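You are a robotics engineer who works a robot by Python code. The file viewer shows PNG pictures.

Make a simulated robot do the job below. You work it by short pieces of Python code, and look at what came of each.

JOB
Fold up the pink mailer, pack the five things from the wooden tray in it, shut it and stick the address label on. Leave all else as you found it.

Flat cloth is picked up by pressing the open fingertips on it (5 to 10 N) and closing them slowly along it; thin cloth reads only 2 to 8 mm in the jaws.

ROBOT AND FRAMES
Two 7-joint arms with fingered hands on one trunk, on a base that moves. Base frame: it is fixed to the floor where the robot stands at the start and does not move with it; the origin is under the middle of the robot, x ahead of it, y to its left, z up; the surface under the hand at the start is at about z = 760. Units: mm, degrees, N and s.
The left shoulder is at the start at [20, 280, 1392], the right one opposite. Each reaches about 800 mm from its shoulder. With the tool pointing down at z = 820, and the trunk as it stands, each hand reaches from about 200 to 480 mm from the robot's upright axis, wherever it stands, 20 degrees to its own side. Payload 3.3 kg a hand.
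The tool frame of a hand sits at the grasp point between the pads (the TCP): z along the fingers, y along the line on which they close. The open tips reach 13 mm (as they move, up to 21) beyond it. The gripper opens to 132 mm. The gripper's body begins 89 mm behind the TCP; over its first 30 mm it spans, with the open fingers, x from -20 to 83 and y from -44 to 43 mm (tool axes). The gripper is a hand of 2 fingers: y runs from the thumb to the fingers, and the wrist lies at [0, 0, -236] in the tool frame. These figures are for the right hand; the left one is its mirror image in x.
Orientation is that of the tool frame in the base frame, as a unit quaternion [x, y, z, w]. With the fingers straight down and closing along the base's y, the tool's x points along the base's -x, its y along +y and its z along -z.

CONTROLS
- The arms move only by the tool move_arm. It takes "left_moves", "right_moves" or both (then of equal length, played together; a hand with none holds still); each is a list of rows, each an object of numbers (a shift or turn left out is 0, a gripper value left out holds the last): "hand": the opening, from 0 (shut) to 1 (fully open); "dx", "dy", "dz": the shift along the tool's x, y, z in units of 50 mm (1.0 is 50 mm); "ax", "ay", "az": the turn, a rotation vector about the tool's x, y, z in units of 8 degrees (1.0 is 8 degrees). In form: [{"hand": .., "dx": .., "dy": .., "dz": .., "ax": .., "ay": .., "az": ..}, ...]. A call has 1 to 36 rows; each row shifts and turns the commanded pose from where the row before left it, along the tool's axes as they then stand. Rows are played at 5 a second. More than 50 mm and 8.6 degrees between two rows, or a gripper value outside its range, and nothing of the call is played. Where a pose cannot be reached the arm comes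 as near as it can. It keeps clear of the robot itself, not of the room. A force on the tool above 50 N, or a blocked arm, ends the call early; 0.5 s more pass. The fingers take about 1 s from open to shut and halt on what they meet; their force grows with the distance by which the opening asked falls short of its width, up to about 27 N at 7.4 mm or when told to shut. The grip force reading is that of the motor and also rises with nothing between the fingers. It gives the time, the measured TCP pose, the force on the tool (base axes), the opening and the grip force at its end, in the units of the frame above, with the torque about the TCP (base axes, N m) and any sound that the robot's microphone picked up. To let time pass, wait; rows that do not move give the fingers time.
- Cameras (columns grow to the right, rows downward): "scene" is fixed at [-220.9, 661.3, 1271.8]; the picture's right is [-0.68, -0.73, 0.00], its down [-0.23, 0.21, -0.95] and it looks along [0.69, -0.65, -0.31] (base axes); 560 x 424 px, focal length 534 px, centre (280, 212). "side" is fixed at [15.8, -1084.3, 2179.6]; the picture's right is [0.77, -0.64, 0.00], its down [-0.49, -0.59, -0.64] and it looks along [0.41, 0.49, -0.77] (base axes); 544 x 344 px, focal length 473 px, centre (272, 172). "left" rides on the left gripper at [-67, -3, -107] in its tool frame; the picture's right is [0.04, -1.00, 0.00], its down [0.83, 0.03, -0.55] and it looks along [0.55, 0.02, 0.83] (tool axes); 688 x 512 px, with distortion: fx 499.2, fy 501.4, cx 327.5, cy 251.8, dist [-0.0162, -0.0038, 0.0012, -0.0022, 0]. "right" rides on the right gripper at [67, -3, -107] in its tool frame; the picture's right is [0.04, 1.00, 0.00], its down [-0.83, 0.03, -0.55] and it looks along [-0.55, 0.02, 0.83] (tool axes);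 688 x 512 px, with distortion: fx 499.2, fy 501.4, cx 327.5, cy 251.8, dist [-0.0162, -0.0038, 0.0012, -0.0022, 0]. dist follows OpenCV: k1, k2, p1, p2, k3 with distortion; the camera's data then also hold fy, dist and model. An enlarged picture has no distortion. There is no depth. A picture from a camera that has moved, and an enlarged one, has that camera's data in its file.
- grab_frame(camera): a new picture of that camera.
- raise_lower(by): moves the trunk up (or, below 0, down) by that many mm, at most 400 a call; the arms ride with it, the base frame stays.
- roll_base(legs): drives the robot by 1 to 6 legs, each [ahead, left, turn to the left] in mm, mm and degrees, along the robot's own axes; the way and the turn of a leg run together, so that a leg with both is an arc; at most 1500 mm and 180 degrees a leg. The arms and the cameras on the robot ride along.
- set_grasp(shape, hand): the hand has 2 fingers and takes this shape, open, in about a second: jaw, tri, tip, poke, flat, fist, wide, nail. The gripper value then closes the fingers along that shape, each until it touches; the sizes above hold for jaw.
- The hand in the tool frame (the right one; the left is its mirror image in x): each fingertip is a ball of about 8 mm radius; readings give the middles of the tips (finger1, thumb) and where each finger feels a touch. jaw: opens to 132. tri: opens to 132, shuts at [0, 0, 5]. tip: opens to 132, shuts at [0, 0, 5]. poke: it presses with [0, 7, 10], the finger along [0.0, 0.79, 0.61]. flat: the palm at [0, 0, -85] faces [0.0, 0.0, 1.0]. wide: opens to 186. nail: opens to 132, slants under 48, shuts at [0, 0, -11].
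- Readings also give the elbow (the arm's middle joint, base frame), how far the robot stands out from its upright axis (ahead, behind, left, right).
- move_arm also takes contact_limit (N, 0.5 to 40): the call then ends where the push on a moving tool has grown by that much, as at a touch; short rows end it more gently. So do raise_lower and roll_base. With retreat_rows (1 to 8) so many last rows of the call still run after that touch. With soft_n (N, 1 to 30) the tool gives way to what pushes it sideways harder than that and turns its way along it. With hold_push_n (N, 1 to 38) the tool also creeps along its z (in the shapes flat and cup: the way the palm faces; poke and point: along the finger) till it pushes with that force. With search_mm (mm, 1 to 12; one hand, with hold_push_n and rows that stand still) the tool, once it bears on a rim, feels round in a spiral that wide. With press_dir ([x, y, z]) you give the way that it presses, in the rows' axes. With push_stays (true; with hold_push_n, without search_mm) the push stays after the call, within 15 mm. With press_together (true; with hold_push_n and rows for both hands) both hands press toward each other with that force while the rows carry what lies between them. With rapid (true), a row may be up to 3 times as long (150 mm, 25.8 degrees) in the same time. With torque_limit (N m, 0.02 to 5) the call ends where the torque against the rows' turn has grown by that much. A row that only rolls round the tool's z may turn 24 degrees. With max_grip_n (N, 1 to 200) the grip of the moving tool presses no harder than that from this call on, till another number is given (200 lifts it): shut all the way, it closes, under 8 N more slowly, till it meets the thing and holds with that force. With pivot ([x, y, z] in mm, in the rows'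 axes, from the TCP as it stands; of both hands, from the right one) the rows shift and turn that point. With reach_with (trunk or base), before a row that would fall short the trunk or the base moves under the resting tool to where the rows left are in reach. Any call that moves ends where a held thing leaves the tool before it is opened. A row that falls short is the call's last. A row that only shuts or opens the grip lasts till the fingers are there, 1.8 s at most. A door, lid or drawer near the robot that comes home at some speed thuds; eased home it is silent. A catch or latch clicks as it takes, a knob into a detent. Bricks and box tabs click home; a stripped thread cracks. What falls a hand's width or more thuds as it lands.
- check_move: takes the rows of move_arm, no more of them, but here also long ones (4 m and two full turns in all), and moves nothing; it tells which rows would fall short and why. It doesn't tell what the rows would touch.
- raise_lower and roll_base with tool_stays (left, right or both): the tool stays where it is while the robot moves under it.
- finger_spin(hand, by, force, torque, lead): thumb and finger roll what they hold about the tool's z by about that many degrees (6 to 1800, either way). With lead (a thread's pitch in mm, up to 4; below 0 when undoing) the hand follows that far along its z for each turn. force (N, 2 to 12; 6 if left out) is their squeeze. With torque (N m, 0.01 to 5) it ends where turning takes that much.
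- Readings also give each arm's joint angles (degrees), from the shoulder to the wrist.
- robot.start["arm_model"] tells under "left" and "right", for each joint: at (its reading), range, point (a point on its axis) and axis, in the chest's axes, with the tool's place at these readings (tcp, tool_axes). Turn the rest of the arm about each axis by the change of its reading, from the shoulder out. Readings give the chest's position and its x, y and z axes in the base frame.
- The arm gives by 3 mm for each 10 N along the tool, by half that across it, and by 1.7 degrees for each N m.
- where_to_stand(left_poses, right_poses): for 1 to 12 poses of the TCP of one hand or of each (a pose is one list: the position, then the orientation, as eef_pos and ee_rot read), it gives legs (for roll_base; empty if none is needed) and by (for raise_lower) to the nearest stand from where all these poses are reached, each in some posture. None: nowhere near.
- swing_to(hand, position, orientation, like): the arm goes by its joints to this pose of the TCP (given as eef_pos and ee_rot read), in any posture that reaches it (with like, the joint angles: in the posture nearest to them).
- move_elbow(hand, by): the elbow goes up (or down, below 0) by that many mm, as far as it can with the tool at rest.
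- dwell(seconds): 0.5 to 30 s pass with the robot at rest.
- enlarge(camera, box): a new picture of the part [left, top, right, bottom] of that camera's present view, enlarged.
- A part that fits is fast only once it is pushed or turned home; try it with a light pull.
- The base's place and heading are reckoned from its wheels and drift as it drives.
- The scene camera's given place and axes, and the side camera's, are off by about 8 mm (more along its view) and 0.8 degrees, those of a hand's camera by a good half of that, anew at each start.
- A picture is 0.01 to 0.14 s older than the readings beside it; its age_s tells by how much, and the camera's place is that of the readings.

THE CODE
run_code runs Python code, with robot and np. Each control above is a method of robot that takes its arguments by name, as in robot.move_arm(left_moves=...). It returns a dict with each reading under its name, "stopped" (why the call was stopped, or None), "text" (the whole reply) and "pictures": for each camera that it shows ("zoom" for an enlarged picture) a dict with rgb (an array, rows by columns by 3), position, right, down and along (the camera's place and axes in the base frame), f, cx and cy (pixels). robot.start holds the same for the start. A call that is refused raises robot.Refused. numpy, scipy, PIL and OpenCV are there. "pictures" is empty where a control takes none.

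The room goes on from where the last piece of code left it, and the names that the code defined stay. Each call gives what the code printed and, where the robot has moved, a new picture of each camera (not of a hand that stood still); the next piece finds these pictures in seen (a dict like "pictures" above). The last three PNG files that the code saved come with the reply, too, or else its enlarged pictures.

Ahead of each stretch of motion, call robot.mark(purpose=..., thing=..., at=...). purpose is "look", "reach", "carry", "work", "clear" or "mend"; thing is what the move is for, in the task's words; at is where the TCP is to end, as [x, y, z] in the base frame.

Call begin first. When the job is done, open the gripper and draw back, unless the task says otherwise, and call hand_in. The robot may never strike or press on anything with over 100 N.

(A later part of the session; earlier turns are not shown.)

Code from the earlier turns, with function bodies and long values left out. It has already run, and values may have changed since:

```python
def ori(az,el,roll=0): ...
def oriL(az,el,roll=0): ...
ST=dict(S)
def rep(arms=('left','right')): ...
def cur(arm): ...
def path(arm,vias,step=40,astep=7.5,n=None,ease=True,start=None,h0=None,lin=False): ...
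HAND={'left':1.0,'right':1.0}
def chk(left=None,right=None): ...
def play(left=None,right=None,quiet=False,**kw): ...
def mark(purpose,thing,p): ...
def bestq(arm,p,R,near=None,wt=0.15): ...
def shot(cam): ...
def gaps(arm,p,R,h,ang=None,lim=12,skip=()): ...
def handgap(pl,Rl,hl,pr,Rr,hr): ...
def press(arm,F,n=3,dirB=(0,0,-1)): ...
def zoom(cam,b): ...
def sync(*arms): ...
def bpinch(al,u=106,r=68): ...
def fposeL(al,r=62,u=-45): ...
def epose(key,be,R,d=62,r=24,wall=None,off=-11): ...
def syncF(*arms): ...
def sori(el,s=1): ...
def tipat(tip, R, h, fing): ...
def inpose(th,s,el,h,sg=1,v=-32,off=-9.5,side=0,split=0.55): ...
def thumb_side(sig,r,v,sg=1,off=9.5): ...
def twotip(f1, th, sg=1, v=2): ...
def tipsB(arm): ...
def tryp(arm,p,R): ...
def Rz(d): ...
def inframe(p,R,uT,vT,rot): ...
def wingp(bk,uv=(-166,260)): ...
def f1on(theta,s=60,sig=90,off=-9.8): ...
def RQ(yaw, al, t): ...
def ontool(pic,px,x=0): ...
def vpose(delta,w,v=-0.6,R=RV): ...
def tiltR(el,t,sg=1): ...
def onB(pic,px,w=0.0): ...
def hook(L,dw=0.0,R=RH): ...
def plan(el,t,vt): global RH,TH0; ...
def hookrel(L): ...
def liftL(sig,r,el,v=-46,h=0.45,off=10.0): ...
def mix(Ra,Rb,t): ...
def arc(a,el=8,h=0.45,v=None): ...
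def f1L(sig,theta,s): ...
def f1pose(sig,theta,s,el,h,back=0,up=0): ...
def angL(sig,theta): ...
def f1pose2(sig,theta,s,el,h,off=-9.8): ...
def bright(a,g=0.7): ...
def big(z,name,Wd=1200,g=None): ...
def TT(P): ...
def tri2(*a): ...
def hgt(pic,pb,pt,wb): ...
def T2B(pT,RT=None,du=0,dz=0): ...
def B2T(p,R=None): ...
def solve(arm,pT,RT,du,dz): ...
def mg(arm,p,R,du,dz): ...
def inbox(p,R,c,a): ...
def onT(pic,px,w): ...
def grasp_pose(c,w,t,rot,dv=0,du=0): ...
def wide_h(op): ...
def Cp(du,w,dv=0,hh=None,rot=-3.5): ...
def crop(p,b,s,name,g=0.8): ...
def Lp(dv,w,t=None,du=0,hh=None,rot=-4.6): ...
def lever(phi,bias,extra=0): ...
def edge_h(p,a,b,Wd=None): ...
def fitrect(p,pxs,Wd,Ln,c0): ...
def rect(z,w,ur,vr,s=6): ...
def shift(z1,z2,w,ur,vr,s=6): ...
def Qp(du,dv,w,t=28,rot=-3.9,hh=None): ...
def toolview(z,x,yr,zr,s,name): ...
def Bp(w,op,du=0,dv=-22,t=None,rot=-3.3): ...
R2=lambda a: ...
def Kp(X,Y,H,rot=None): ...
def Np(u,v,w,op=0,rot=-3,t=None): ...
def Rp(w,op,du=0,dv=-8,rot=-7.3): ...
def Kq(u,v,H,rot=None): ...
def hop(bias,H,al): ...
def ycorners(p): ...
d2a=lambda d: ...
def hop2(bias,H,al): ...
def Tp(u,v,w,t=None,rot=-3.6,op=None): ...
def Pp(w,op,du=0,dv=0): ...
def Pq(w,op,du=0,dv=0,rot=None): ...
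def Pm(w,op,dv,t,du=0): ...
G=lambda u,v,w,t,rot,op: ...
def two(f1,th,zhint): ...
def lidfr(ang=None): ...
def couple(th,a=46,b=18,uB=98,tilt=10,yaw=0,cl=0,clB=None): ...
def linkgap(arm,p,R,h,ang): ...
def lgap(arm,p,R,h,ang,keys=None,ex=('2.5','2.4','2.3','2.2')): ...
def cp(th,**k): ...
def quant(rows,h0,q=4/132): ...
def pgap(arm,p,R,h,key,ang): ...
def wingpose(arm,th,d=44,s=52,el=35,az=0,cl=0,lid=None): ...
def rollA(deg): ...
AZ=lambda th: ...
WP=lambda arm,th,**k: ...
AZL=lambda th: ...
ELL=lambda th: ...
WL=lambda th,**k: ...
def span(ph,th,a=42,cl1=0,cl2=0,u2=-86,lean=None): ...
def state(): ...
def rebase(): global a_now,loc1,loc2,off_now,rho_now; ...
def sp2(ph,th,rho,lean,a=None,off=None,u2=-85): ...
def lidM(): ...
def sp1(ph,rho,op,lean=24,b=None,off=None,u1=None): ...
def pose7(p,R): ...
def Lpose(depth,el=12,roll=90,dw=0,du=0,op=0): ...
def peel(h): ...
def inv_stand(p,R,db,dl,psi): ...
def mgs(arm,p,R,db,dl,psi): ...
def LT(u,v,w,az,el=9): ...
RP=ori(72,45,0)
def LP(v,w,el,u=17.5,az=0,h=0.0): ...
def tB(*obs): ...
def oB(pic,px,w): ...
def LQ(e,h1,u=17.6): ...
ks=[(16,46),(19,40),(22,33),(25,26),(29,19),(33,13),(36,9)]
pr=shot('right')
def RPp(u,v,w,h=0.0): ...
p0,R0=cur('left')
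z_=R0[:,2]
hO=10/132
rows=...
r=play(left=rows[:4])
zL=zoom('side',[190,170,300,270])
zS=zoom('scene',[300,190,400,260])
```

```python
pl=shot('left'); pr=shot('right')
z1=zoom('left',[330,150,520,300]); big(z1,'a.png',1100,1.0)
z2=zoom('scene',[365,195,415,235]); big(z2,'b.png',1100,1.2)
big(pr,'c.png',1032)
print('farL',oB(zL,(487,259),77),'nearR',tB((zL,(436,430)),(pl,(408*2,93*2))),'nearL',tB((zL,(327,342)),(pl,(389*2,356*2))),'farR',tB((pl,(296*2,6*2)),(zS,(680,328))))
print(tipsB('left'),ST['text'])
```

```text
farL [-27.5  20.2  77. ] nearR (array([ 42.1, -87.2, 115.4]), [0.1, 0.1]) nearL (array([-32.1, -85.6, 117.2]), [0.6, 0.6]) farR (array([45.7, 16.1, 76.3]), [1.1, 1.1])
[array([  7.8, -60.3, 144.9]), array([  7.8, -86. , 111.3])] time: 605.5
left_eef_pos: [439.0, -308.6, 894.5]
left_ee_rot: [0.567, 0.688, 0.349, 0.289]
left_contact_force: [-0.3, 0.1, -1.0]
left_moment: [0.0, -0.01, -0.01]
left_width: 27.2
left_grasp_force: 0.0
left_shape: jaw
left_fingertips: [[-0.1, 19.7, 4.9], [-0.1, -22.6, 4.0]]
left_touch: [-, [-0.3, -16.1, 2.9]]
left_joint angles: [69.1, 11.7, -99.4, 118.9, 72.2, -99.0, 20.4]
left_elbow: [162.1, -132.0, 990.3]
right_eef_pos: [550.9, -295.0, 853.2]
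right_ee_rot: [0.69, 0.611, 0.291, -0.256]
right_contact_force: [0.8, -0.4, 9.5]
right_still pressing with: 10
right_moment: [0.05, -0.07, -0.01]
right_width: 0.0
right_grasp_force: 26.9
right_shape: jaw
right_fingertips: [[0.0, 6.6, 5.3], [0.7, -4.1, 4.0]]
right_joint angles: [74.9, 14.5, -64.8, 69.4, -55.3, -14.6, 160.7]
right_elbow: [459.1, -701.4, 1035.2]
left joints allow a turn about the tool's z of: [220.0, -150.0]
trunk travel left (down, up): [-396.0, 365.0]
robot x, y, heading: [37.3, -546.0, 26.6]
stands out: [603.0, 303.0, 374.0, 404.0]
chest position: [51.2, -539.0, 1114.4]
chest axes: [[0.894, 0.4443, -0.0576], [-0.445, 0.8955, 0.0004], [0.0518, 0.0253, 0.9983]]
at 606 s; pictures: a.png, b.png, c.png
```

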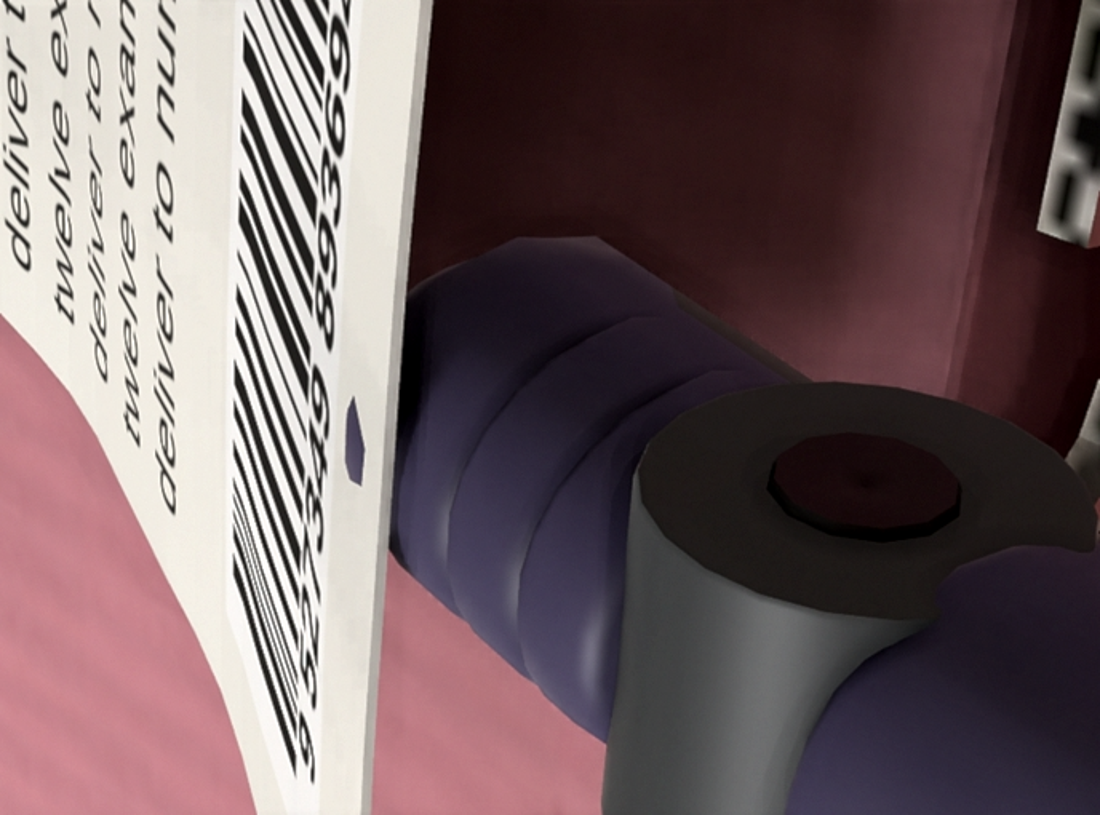

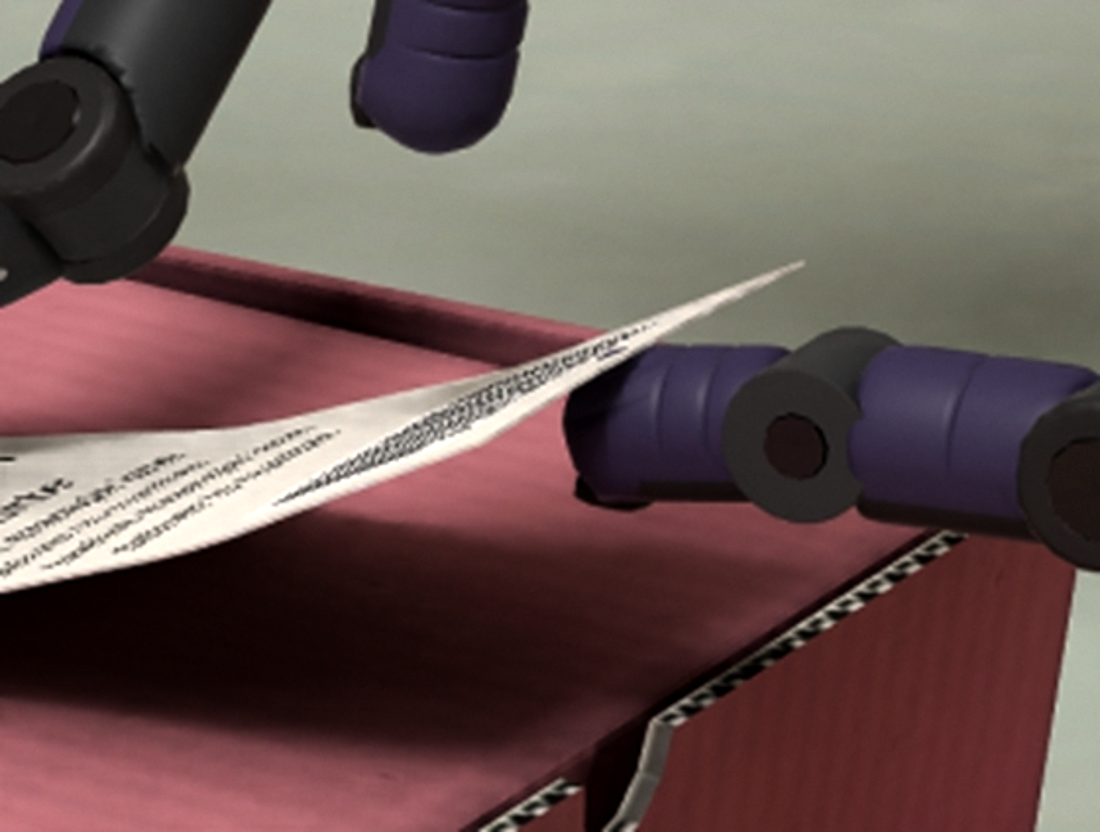

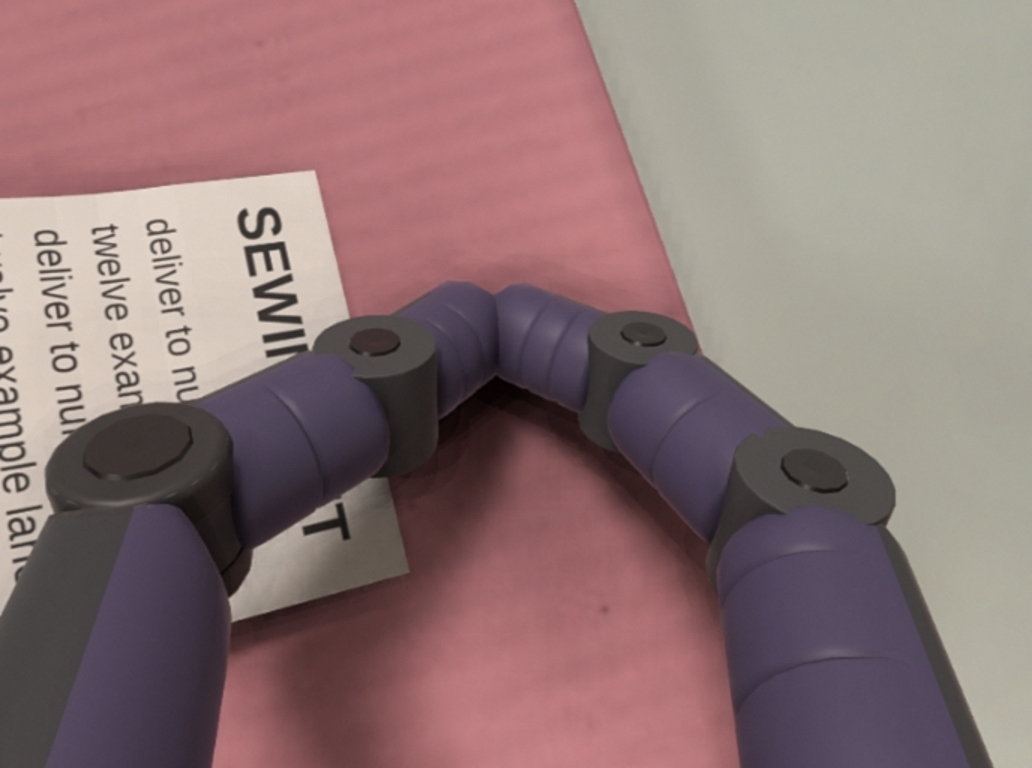

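```python
sync('left','right'); p0,R0=cur('left'); pr0,Rr0=cur('right'); hL=HAND['left']; print(hL*132)
mark('mend','address label',p0+[9,39,0])
r=play(right=[(pr0+[2,4,9],Rr0,0.0),(pr0+[12,14,26],Rr0,0.0)],left=[(p0,R0,hL),(p0+[0.5,2,0],R0,hL)])
r=play(left=[(p0+[1.5,6,0],R0,hL),(p0+[3,12,0],R0,hL),(p0+[4,16,0],R0,hL)]); print(r['stopped'],r.get('heard')); rep(['left','right']); print(tipsB('left'),r.get('left_touch'))
pl=shot('left'); pr=shot('right')
zL=zoom('side',[190,170,300,270]); big(zL,'b.png',1088,1.1)
zS=zoom('scene',[300,190,400,260]); big(zS,'c.png',1120,1.1)
z1=zoom('left',[330,150,520,300]); big(z1,'a.png',1100,1.0)
```

```text
23.791956577293533
left joints allow a turn about the tool's z of: [240.0, -150.0]|right joints allow a turn about the tool's z of: [60.0, -360.0]
left joints allow a turn about the tool's z of: [250.0, -160.0]
None None
left t 608.4 box [ 12.5 -61.  130.4] cmd-meas [-0.8  1.1  1.5] ang 0.0 F [-0.3  0.3  0.3] w 24.3 g 0.1 q [ 62  10 -90 114  67 -96  14]
right t 608.4 box [ 28.1  51.1 110.9] cmd-meas [-0.1 -0.5  5.7] ang 0.4 F [-0.1  0.5 -0.8] w 0.0 g 26.9 q [ 78  15 -64  67 -59 -12 160]
[array([ 12.3, -44.6, 143.6]), array([ 11.9, -69.1, 111.8])] [None, [-0.4, -12.5, 2.8]]
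at 608 s; pictures: scene, right, left, side, b.png, c.png, a.png
```

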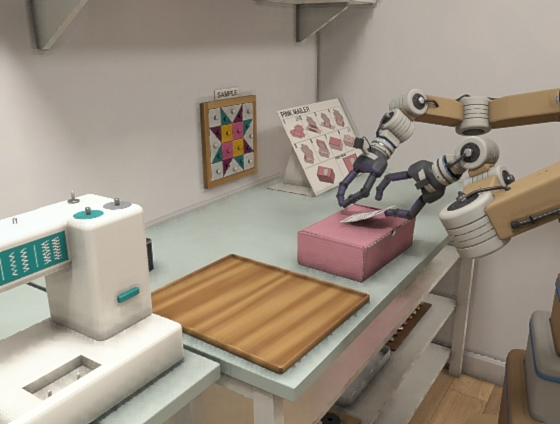

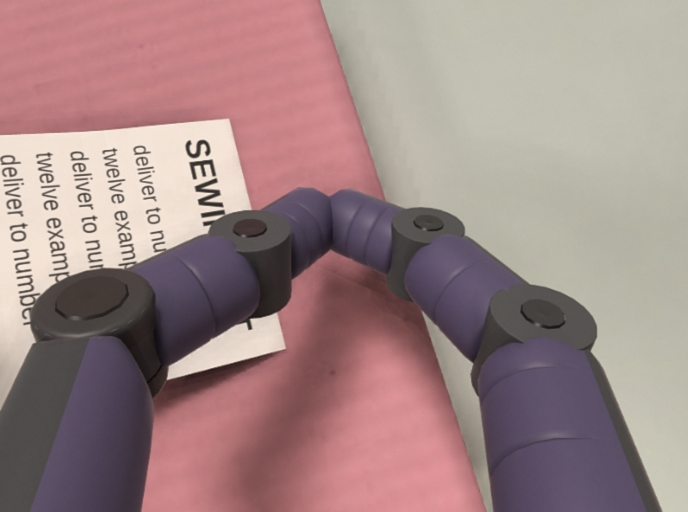

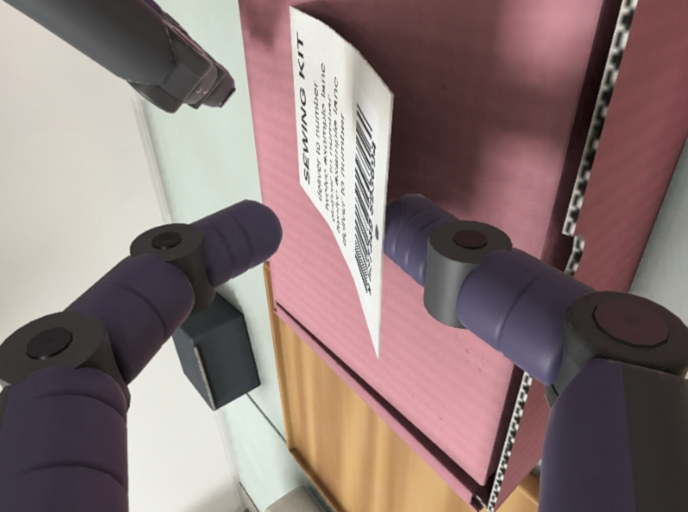

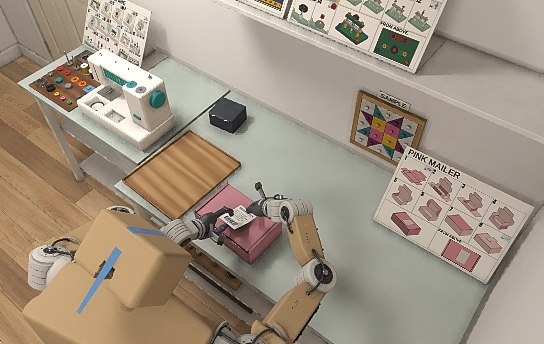

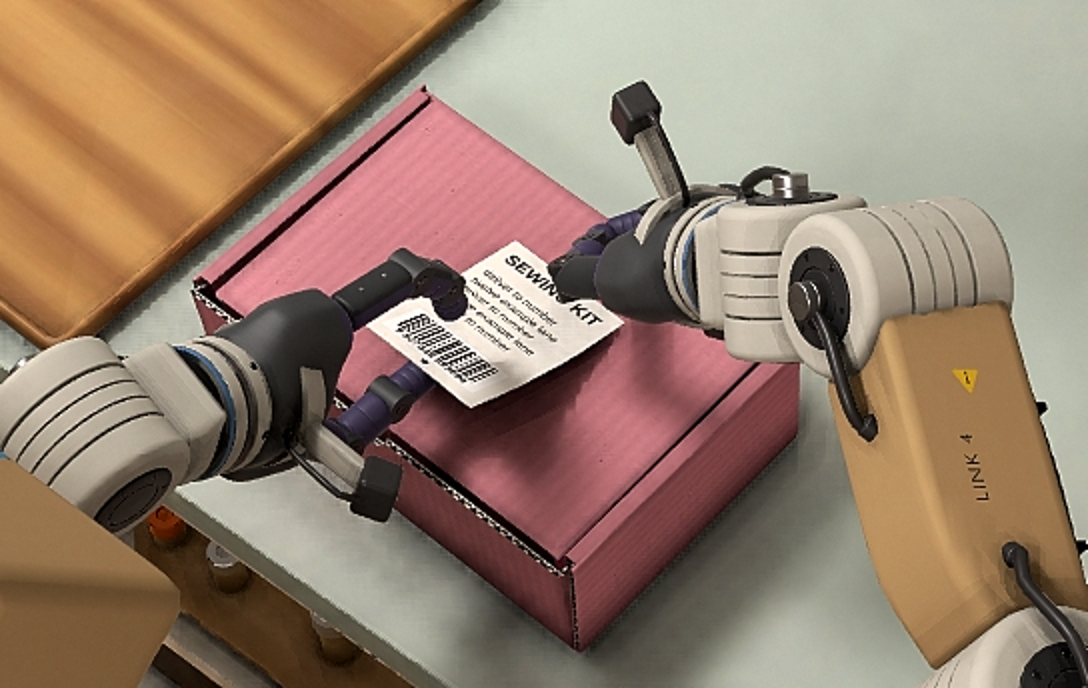

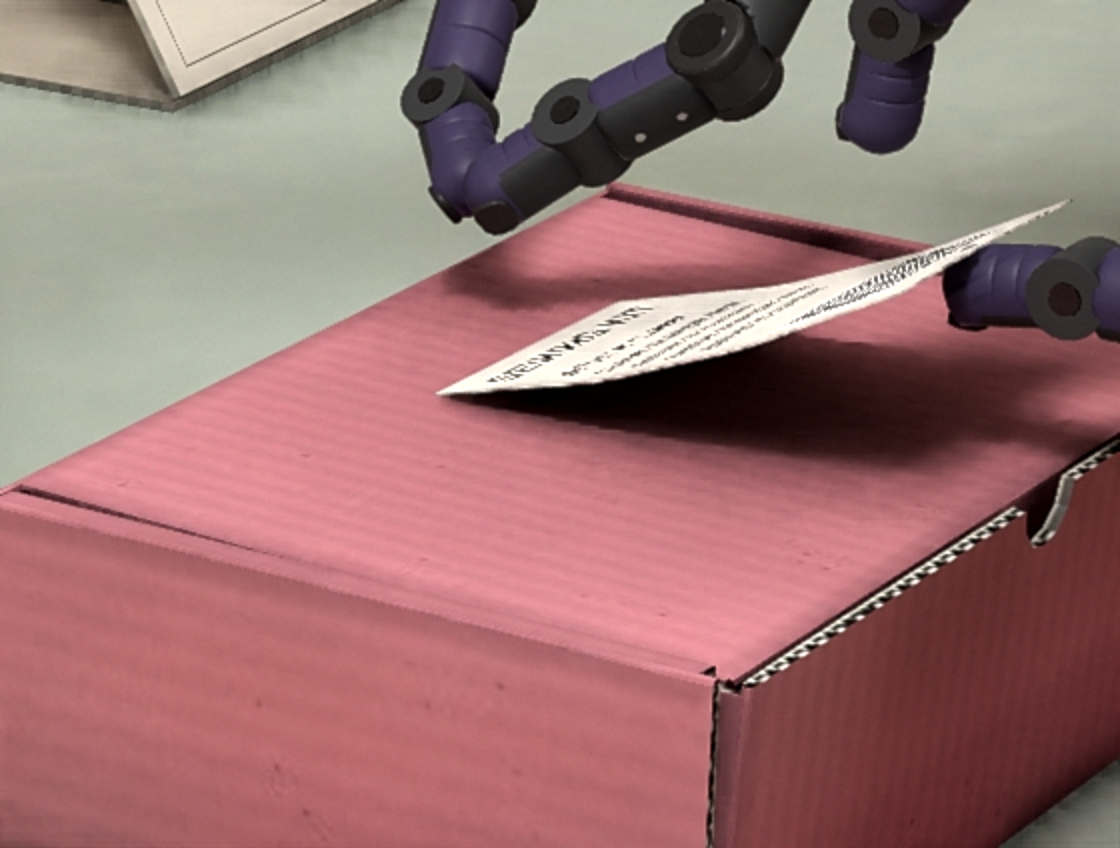

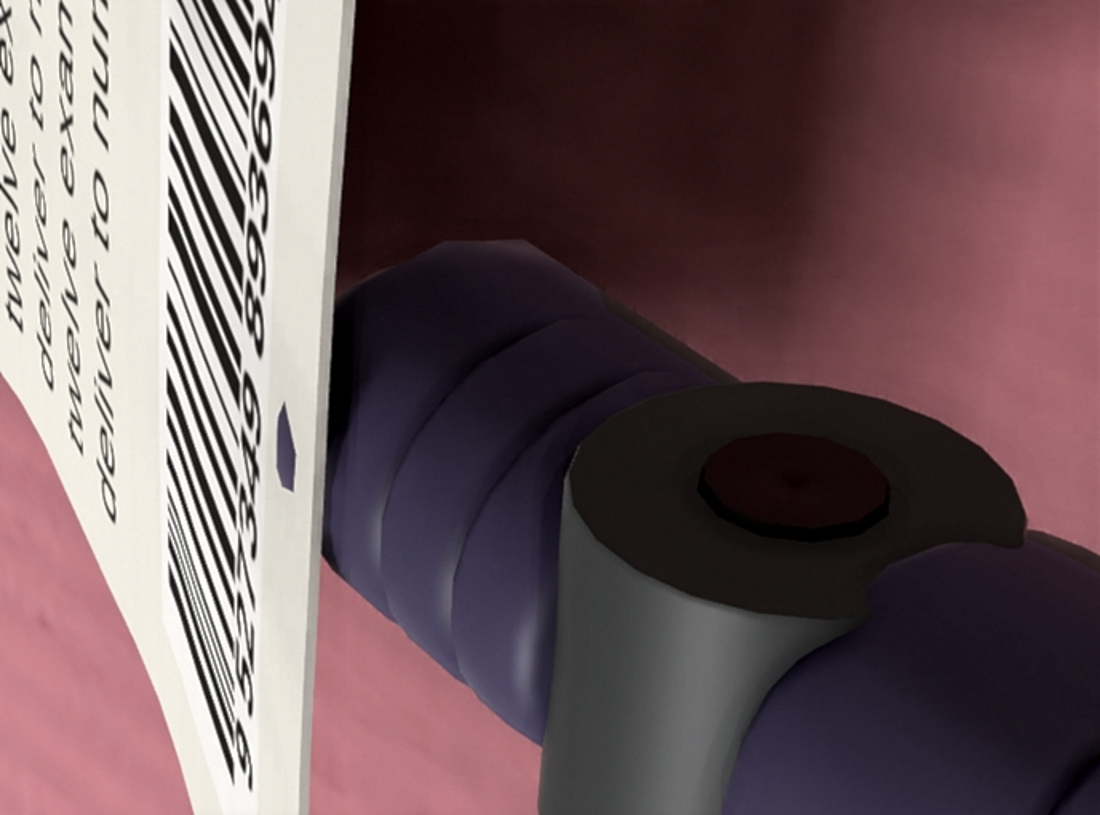

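```python
fl_=oB(zL,(518,241),77); fr_=oB(zL,(625,319),77)
nr_=tB((zL,(470,408)),(zS,(1073,199))); print('farL',fl_,tB((zL,(518,241)),(zS,(437,395))),'farR',fr_,tB((zL,(625,319)),(zS,(620,302))),'nearR',nr_,'nearL',oB(zL,(366,325),nr_[0][2]+1))
print('dot',oB(zL,(425,361),nr_[0][2]-1))
print('right cam far',oB(pr,(229*2,119*2),77),oB(pr,(286*2,350*2),77),'back edge',oB(pr,(320*2,0),78.4),oB(pr,(480*2,510*2),78.4))
zL2=zoom('side',[190,170,300,270])
print('box BL',oB(zL,(428,94),78.3),'FL',oB(zL,(200,277),78.7),'FR',oB(zL,(573,558),78.3))
```

```text
farL [-23.   38.5  77. ] (array([-22.6,  38. ,  77.5]), [0.3, 0.3]) farR [50.4 37.2 77. ] (array([51.6, 35.4, 78.5]), [1.0, 1.0]) nearR (array([ 48.9, -70.4, 121.4]), [0.1, 0.1]) nearL [-21.4 -68.2 122.4]
dot [ 13.7 -64.2 120.4]
right cam far [-24.1  36.6  77. ] [53.2 34.3 77. ] back edge [-58.4  78.2  78.4] [111.6  74.8  78.4]
box BL [-123.3   78.2   78.3] FL [-130.1  -81.4   78.7] FR [122.  -82.   78.3]
at 608 s; pictures: 1227_zoom.png
```

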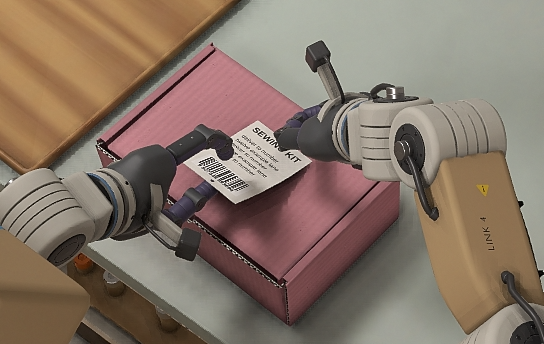

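```python
import inspect
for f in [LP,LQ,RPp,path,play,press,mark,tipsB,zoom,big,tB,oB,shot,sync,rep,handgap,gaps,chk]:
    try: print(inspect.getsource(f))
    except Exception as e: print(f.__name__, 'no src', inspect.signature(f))
rep(['left','right'])
zs=zoom('side',[190,170,300,270]); big(zs,'a.png',1088)
zc=zoom('scene',[300,190,400,260]); big(zc,'b.png',1120)
pl=shot('left'); big(pl,'c.png',1376)
```

```text
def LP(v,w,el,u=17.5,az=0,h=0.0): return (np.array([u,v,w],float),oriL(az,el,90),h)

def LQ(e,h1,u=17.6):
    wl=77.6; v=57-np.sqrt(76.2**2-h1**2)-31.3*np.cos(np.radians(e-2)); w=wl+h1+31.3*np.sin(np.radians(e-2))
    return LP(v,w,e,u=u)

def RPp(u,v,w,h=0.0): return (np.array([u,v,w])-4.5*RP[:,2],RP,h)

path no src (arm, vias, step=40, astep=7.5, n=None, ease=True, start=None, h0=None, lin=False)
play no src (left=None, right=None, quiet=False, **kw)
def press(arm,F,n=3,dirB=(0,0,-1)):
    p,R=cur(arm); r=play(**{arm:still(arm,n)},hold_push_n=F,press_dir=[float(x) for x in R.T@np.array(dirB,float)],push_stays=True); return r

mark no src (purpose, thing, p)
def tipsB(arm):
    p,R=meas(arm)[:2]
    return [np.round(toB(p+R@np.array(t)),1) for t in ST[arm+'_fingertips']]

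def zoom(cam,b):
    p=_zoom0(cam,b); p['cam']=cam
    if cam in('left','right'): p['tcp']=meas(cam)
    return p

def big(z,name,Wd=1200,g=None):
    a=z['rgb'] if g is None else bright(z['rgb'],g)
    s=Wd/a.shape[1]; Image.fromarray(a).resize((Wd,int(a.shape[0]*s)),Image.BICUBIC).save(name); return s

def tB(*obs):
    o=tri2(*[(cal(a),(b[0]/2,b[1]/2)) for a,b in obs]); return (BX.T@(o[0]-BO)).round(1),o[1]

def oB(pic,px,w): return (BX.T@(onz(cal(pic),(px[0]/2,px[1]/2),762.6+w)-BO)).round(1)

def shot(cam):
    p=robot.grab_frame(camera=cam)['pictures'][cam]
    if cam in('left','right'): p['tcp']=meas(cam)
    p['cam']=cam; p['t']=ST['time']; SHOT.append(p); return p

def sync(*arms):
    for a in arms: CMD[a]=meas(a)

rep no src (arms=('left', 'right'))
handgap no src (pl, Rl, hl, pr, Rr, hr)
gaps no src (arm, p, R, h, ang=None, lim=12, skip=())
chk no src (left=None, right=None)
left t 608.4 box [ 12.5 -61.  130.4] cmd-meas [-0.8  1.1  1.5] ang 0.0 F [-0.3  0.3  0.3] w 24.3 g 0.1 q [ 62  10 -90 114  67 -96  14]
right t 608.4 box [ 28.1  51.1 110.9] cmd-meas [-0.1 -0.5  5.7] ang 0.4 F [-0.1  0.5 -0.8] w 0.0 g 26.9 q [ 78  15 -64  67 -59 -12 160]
at 608 s; pictures: a.png, b.png, c.png
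```

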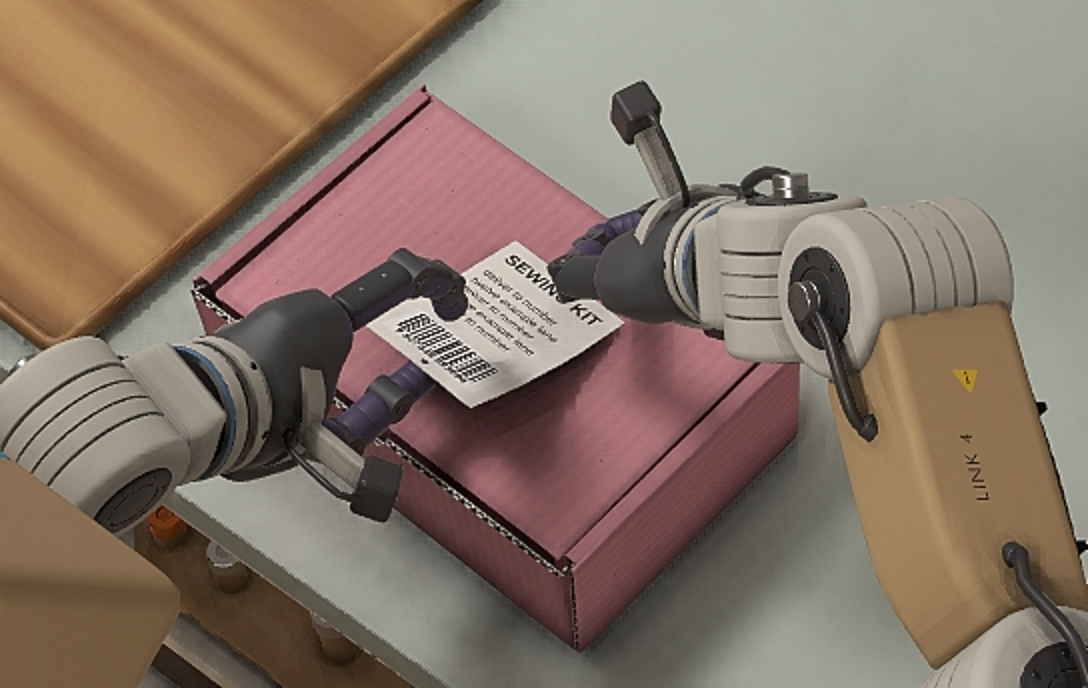

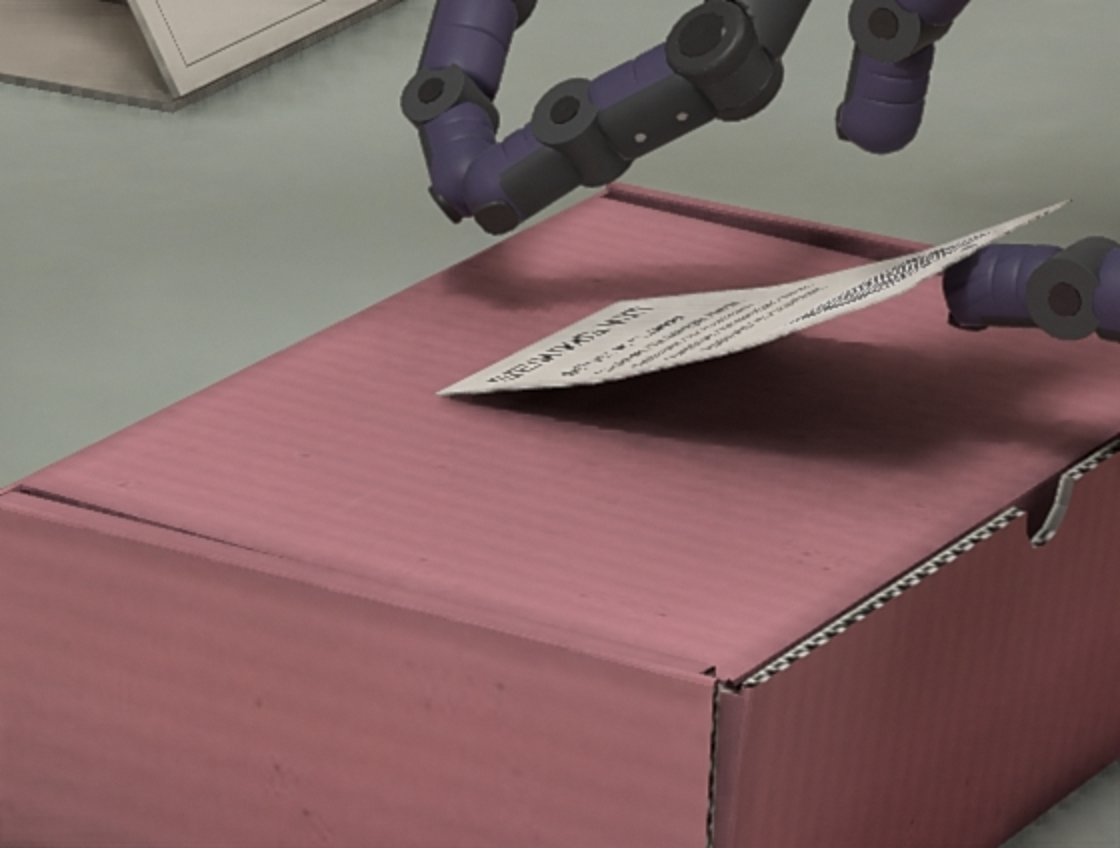

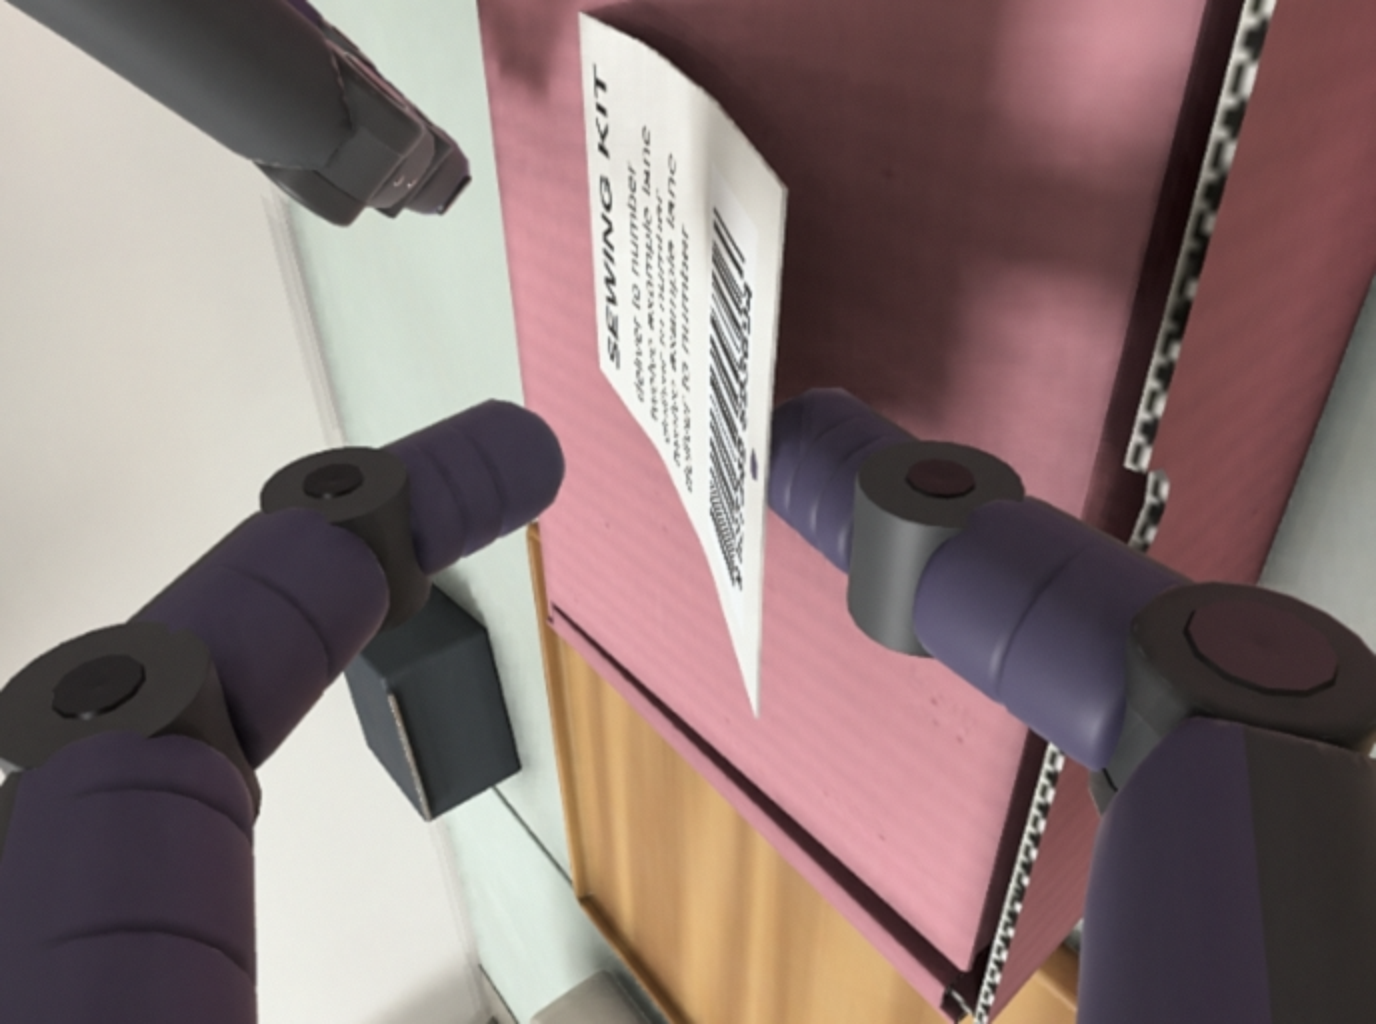

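```python
sync('right')
pL,RL=cur('left'); pR,RR=cur('right')
print(pL,pR, HAND)
tgt=pL+np.array([1.5,17.5,-1.5])
print('gap',handgap(tgt,RL,HAND['left'],pR,RR,0.0))
rows=path('left',[(tgt,RL,HAND['left'])],n=5)
mark('mend','address label',tgt)
r=play(left=rows)
print(r.get('left_touch'), tipsB('left'))
zs=zoom('side',[190,170,300,270]); big(zs,'a.png',1088)
zc=zoom('scene',[300,190,400,260]); big(zc,'b.png',1120)
pl=shot('left'); big(pl,'c.png',1376)
print(zs['rgb'].shape, zc['rgb'].shape)
```

```text
[ 11.70651777 -59.89378439 131.9       ] [ 28.0616922   51.06355835 110.9       ] {'left': np.float64(0.18024209528252677), 'right': 0.0}
gap (21.8, 'f2.5', 't0.5')
left joints allow a turn about the tool's z of: [270.0, -180.0]
[None, [0.4, -13.5, 3.9]] [array([ 13.2, -26.7, 141.8]), array([ 13.7, -50.4, 109.8])]
(344, 544, 3) (424, 560, 3)
at 610 s; pictures: scene, left, side, a.png, b.png, c.png
```

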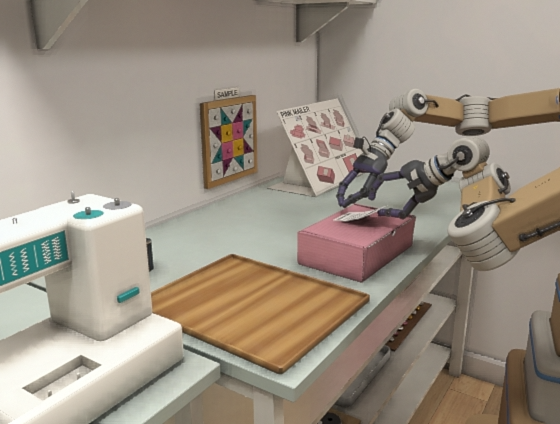

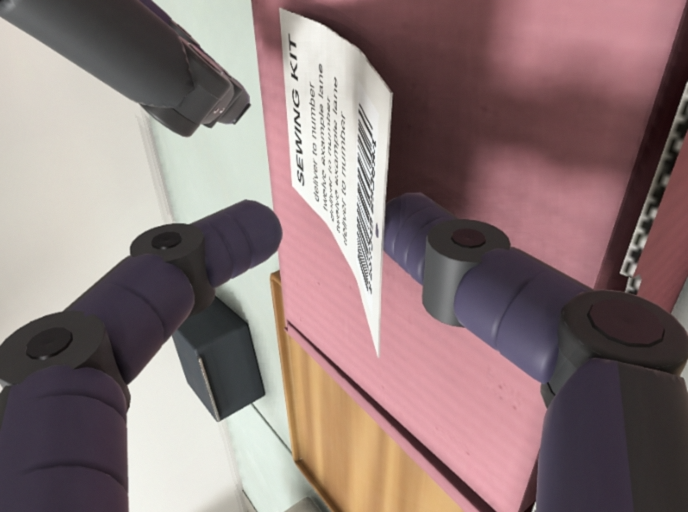

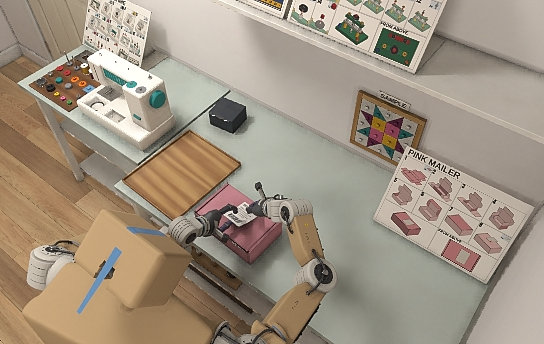

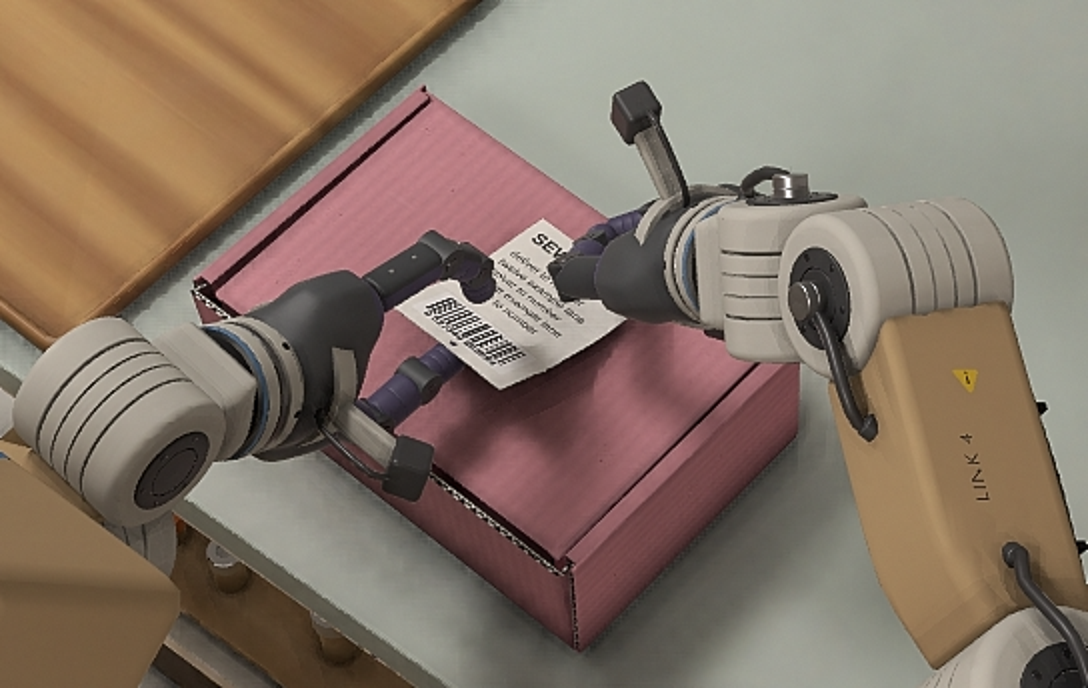

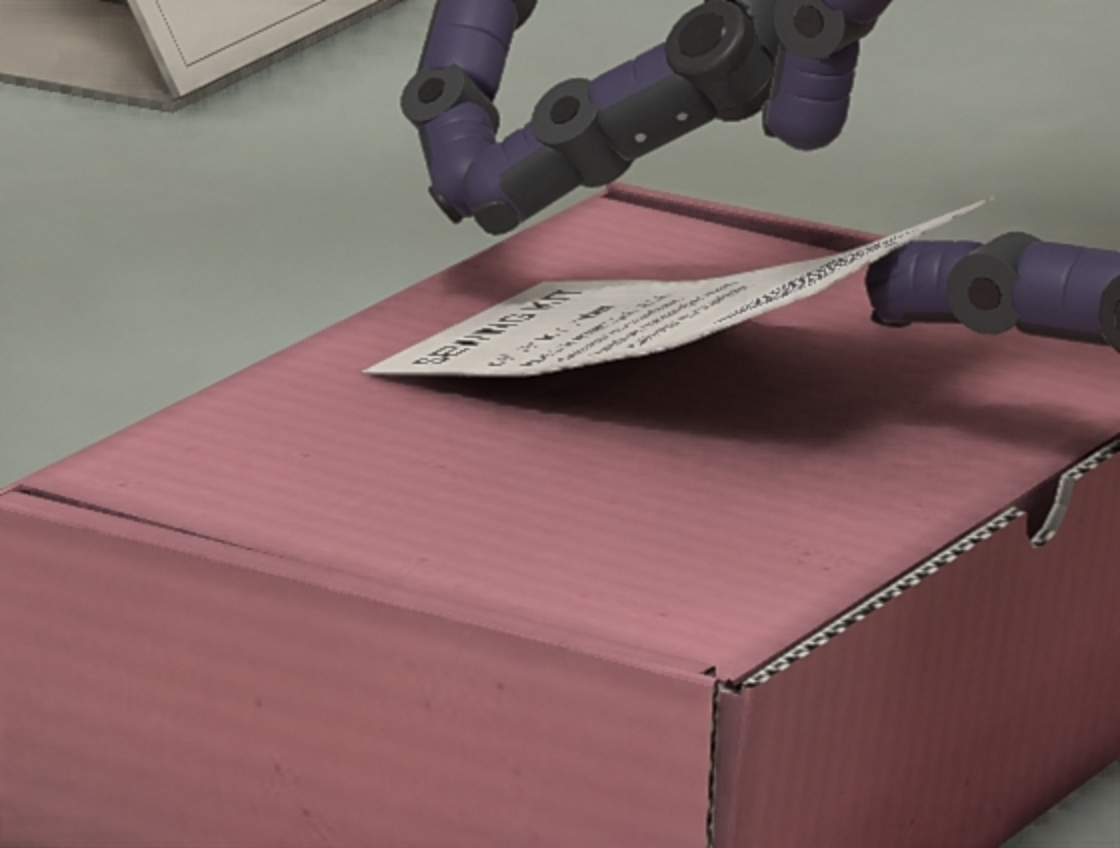

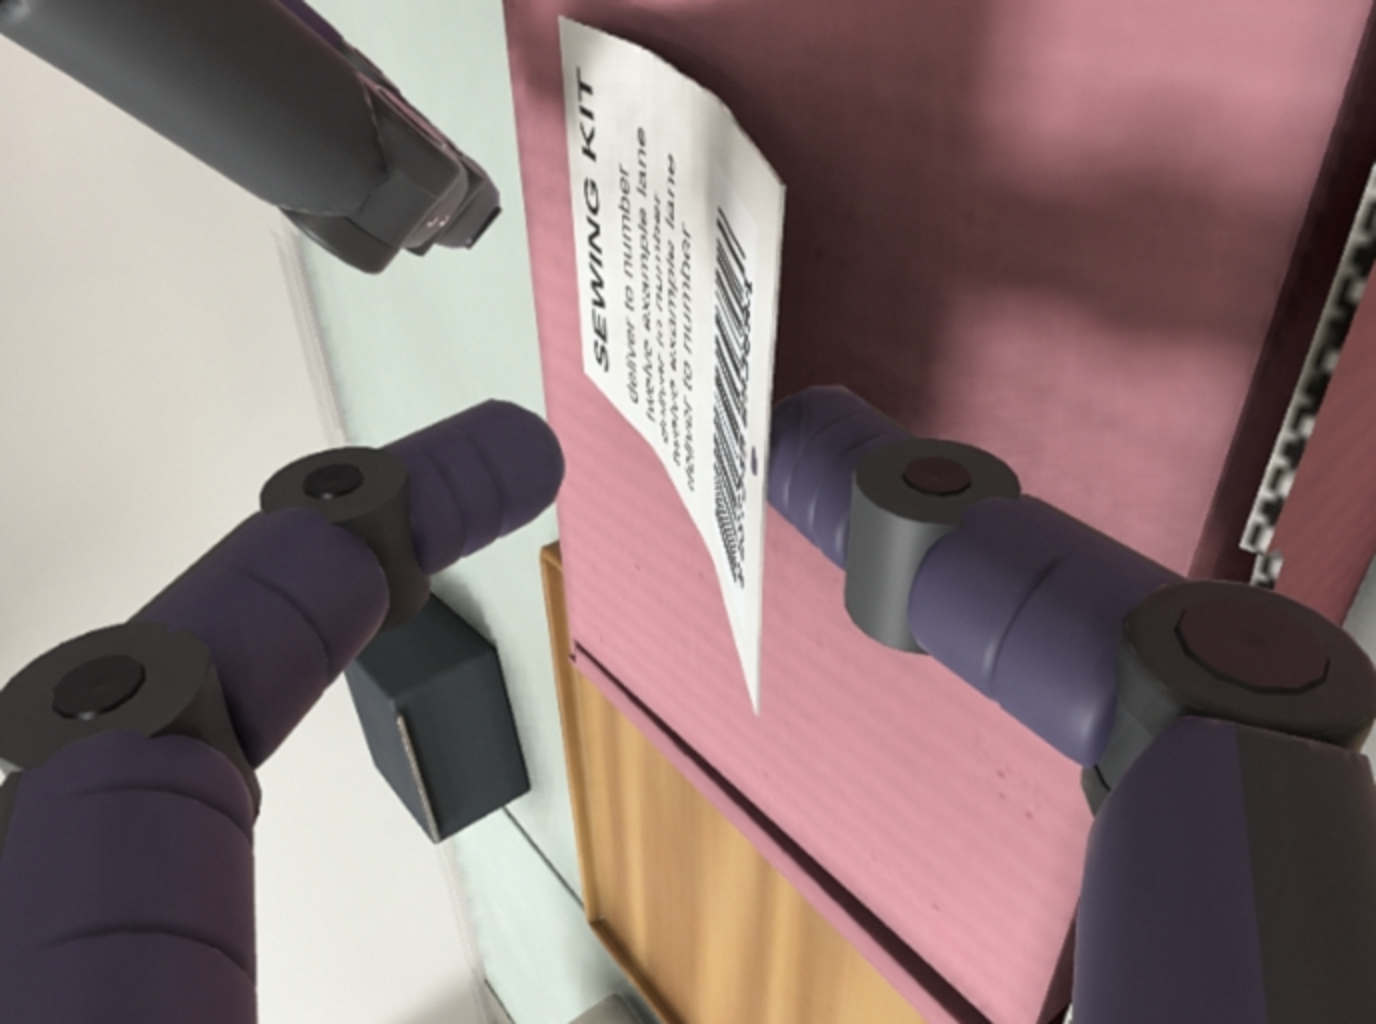

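```python
print('far-left',tB((zs,(543,219)),(zc,(363,372)),(pl,(585,372))), oB(zs,(543,219),77.6), oB(pl,(585,372),77.6))
print('far-right',tB((zc,(540,283)),(pl,(560,16))), oB(pl,(560,16),77.6))
print('near-left',tB((zs,(394,309)),(pl,(757,713))))
print('near-right',tB((zs,(499,390)),(zc,(993,198)),(pl,(785,186))))
print('hinge23 left',tB((zc,(525,376)),(pl,(648,435))))
print('hinge12 left',tB((zc,(660,352)),(pl,(705,528))))
print('hinge12 right',tB((zs,(572,357)),(pl,(718,97))))
# box corners for reference
print('box back-left',oB(zs,(425,88),78.4),' front-left',oB(zs,(192,285),77),' front-right',oB(zs,(572,566),77),'back-right',oB(zs,(799,362),78.4))
print(gaps('left',cur('left')[0]+np.array([0,-4,-19]),cur('left')[1],HAND['left'],lim=25))
print([k for k in r.keys()])
print(r['text'][-1500:])
```

```text
far-left (array([-22.7,  55.6,  78.2]), [1.1, 0.6, 1.4]) [-22.2  56.7  77.6] [-23.6  54.8  77.6]
far-right (array([52.1, 54.1, 77.5]), [1.1, 1.1]) [52.4 51.7 77.6]
near-left (array([-19.8, -53. , 119.8]), [1.7, 1.7])
near-right (array([ 50.3, -52.6, 117.1]), [0.4, 1.1, 1.3])
hinge23 left (array([-21.4,  17.9,  85.5]), [0.4, 0.4])
hinge12 left (array([-22.2, -13.8,  96.8]), [0.2, 0.2])
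hinge12 right (array([45.3,  2.8, 78.6]), [0.6, 0.6])
box back-left [-127.2   80.1   78.4]  front-left [-130.7  -86.8   77. ]  front-right [124. -85.  77.] back-right [133.9  72.1  78.4]
{'front': (6.4, 't1.4'), 'lid': (7.2, 't2.5'), 'tuck': (7.5, 't1.5')}
['stopped', 'text', 'time', 'left_eef_pos', 'left_ee_rot', 'left_contact_force', 'left_moment', 'left_width', 'left_grasp_force', 'left_shape', 'left_fingertips', 'left_touch', 'left_joint angles', 'left_elbow', 'right_eef_pos', 'right_ee_rot', 'right_contact_force', 'right_moment', 'right_width', 'right_grasp_force', 'right_shape', 'right_fingertips', 'right_joint angles', 'right_elbow', "left joints allow a turn about the tool's z of", 'trunk travel left (down, up)', 'robot x, y, heading', 'stands out', 'chest position', 'chest axes', 'pictures']
time: 609.8
left_eef_pos: [472.3, -307.8, 891.2]
left_ee_rot: [0.567, 0.688, 0.349, 0.289]
left_contact_force: [0.2, -0.5, -0.1]
left_moment: [0.03, 0.02, 0.0]
left_width: 22.7
left_grasp_force: 0.0
left_shape: jaw
left_fingertips: [[0.2, 20.3, 5.5], [-0.3, -19.5, 5.2]]
left_touch: [-, [0.4, -13.5, 3.9]]
left_joint angles: [55.1, 6.0, -80.9, 109.2, 67.0, -92.1, 5.0]
left_elbow: [151.6, -177.0, 938.6]
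right_eef_pos: [567.6, -304.2, 873.5]
right_ee_rot: [0.692, 0.611, 0.288, -0.255]
right_contact_force: [-0.8, -0.3, -0.9]
right_moment: [0.0, -0.02, -0.03]
right_width: 0.0
right_grasp_force: 27.2
right_shape: jaw
right_fingertips: [[0.0, 6.6, 5.3], [0.7, -4.1, 4.0]]
right_joint angles: [77.8, 15.3, -63.5, 67.1, -58.6, -12.1, 160.4]
right_elbow: [464.6, -706.5, 1050.3]
left joints allow a turn about the tool's z of: [270.0, -180.0]
trunk travel left (down, up): [-396.0, 365.0]
robot x, y, heading: [37.3, -546.0, 26.6]
stands out: [614.0, 303.0, 344.0, 409.0]
chest position: [52.4, -537.1, 1114.8]
chest axes: [[0.894, 0.4443, -0.058], [-0.4451, 0.8955, 0.0004], [0.0521, 0.0254, 0.9983]]
at 610 s; pictures: none, as the robot has not moved
```

```python
pR,RR=cur('right'); print(RR.round(2))
def RT(u,v,w,R,h=1.0): 
    return (np.array([u,v,w],float)-R@np.array([0,-75,5.]),R,h)
pLf=cur('left')[0]+np.array([0,-2.5,-19.5]); RL=cur('left')[1]
for az,el,ro in [(72,45,20),(72,45,-20),(80,50,20),(80,50,-20),(72,55,-25),(72,55,25)]:
    R=ori(az,el,ro); 
    p,_,_=RT(17,36,85.5,R)
    f=p+R@np.array([0,74,5.])
    n=R.T@np.array([0,0,-1.])
    print((az,el,ro),'tcp',p.round(0),'finger',f.round(0),'n',n.round(2))
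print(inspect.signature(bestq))
```

```text
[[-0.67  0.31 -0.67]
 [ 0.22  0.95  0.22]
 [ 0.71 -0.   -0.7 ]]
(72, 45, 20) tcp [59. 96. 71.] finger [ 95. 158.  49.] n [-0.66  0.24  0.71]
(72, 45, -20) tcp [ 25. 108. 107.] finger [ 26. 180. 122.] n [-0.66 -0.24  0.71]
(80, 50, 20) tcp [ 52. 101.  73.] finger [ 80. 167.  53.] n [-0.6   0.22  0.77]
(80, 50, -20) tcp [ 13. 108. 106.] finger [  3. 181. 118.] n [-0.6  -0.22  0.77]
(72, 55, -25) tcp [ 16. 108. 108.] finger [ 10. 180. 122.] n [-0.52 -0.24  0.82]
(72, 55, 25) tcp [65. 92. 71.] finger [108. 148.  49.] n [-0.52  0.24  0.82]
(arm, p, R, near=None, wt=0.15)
at 610 s; pictures: none, as the robot has not moved
```

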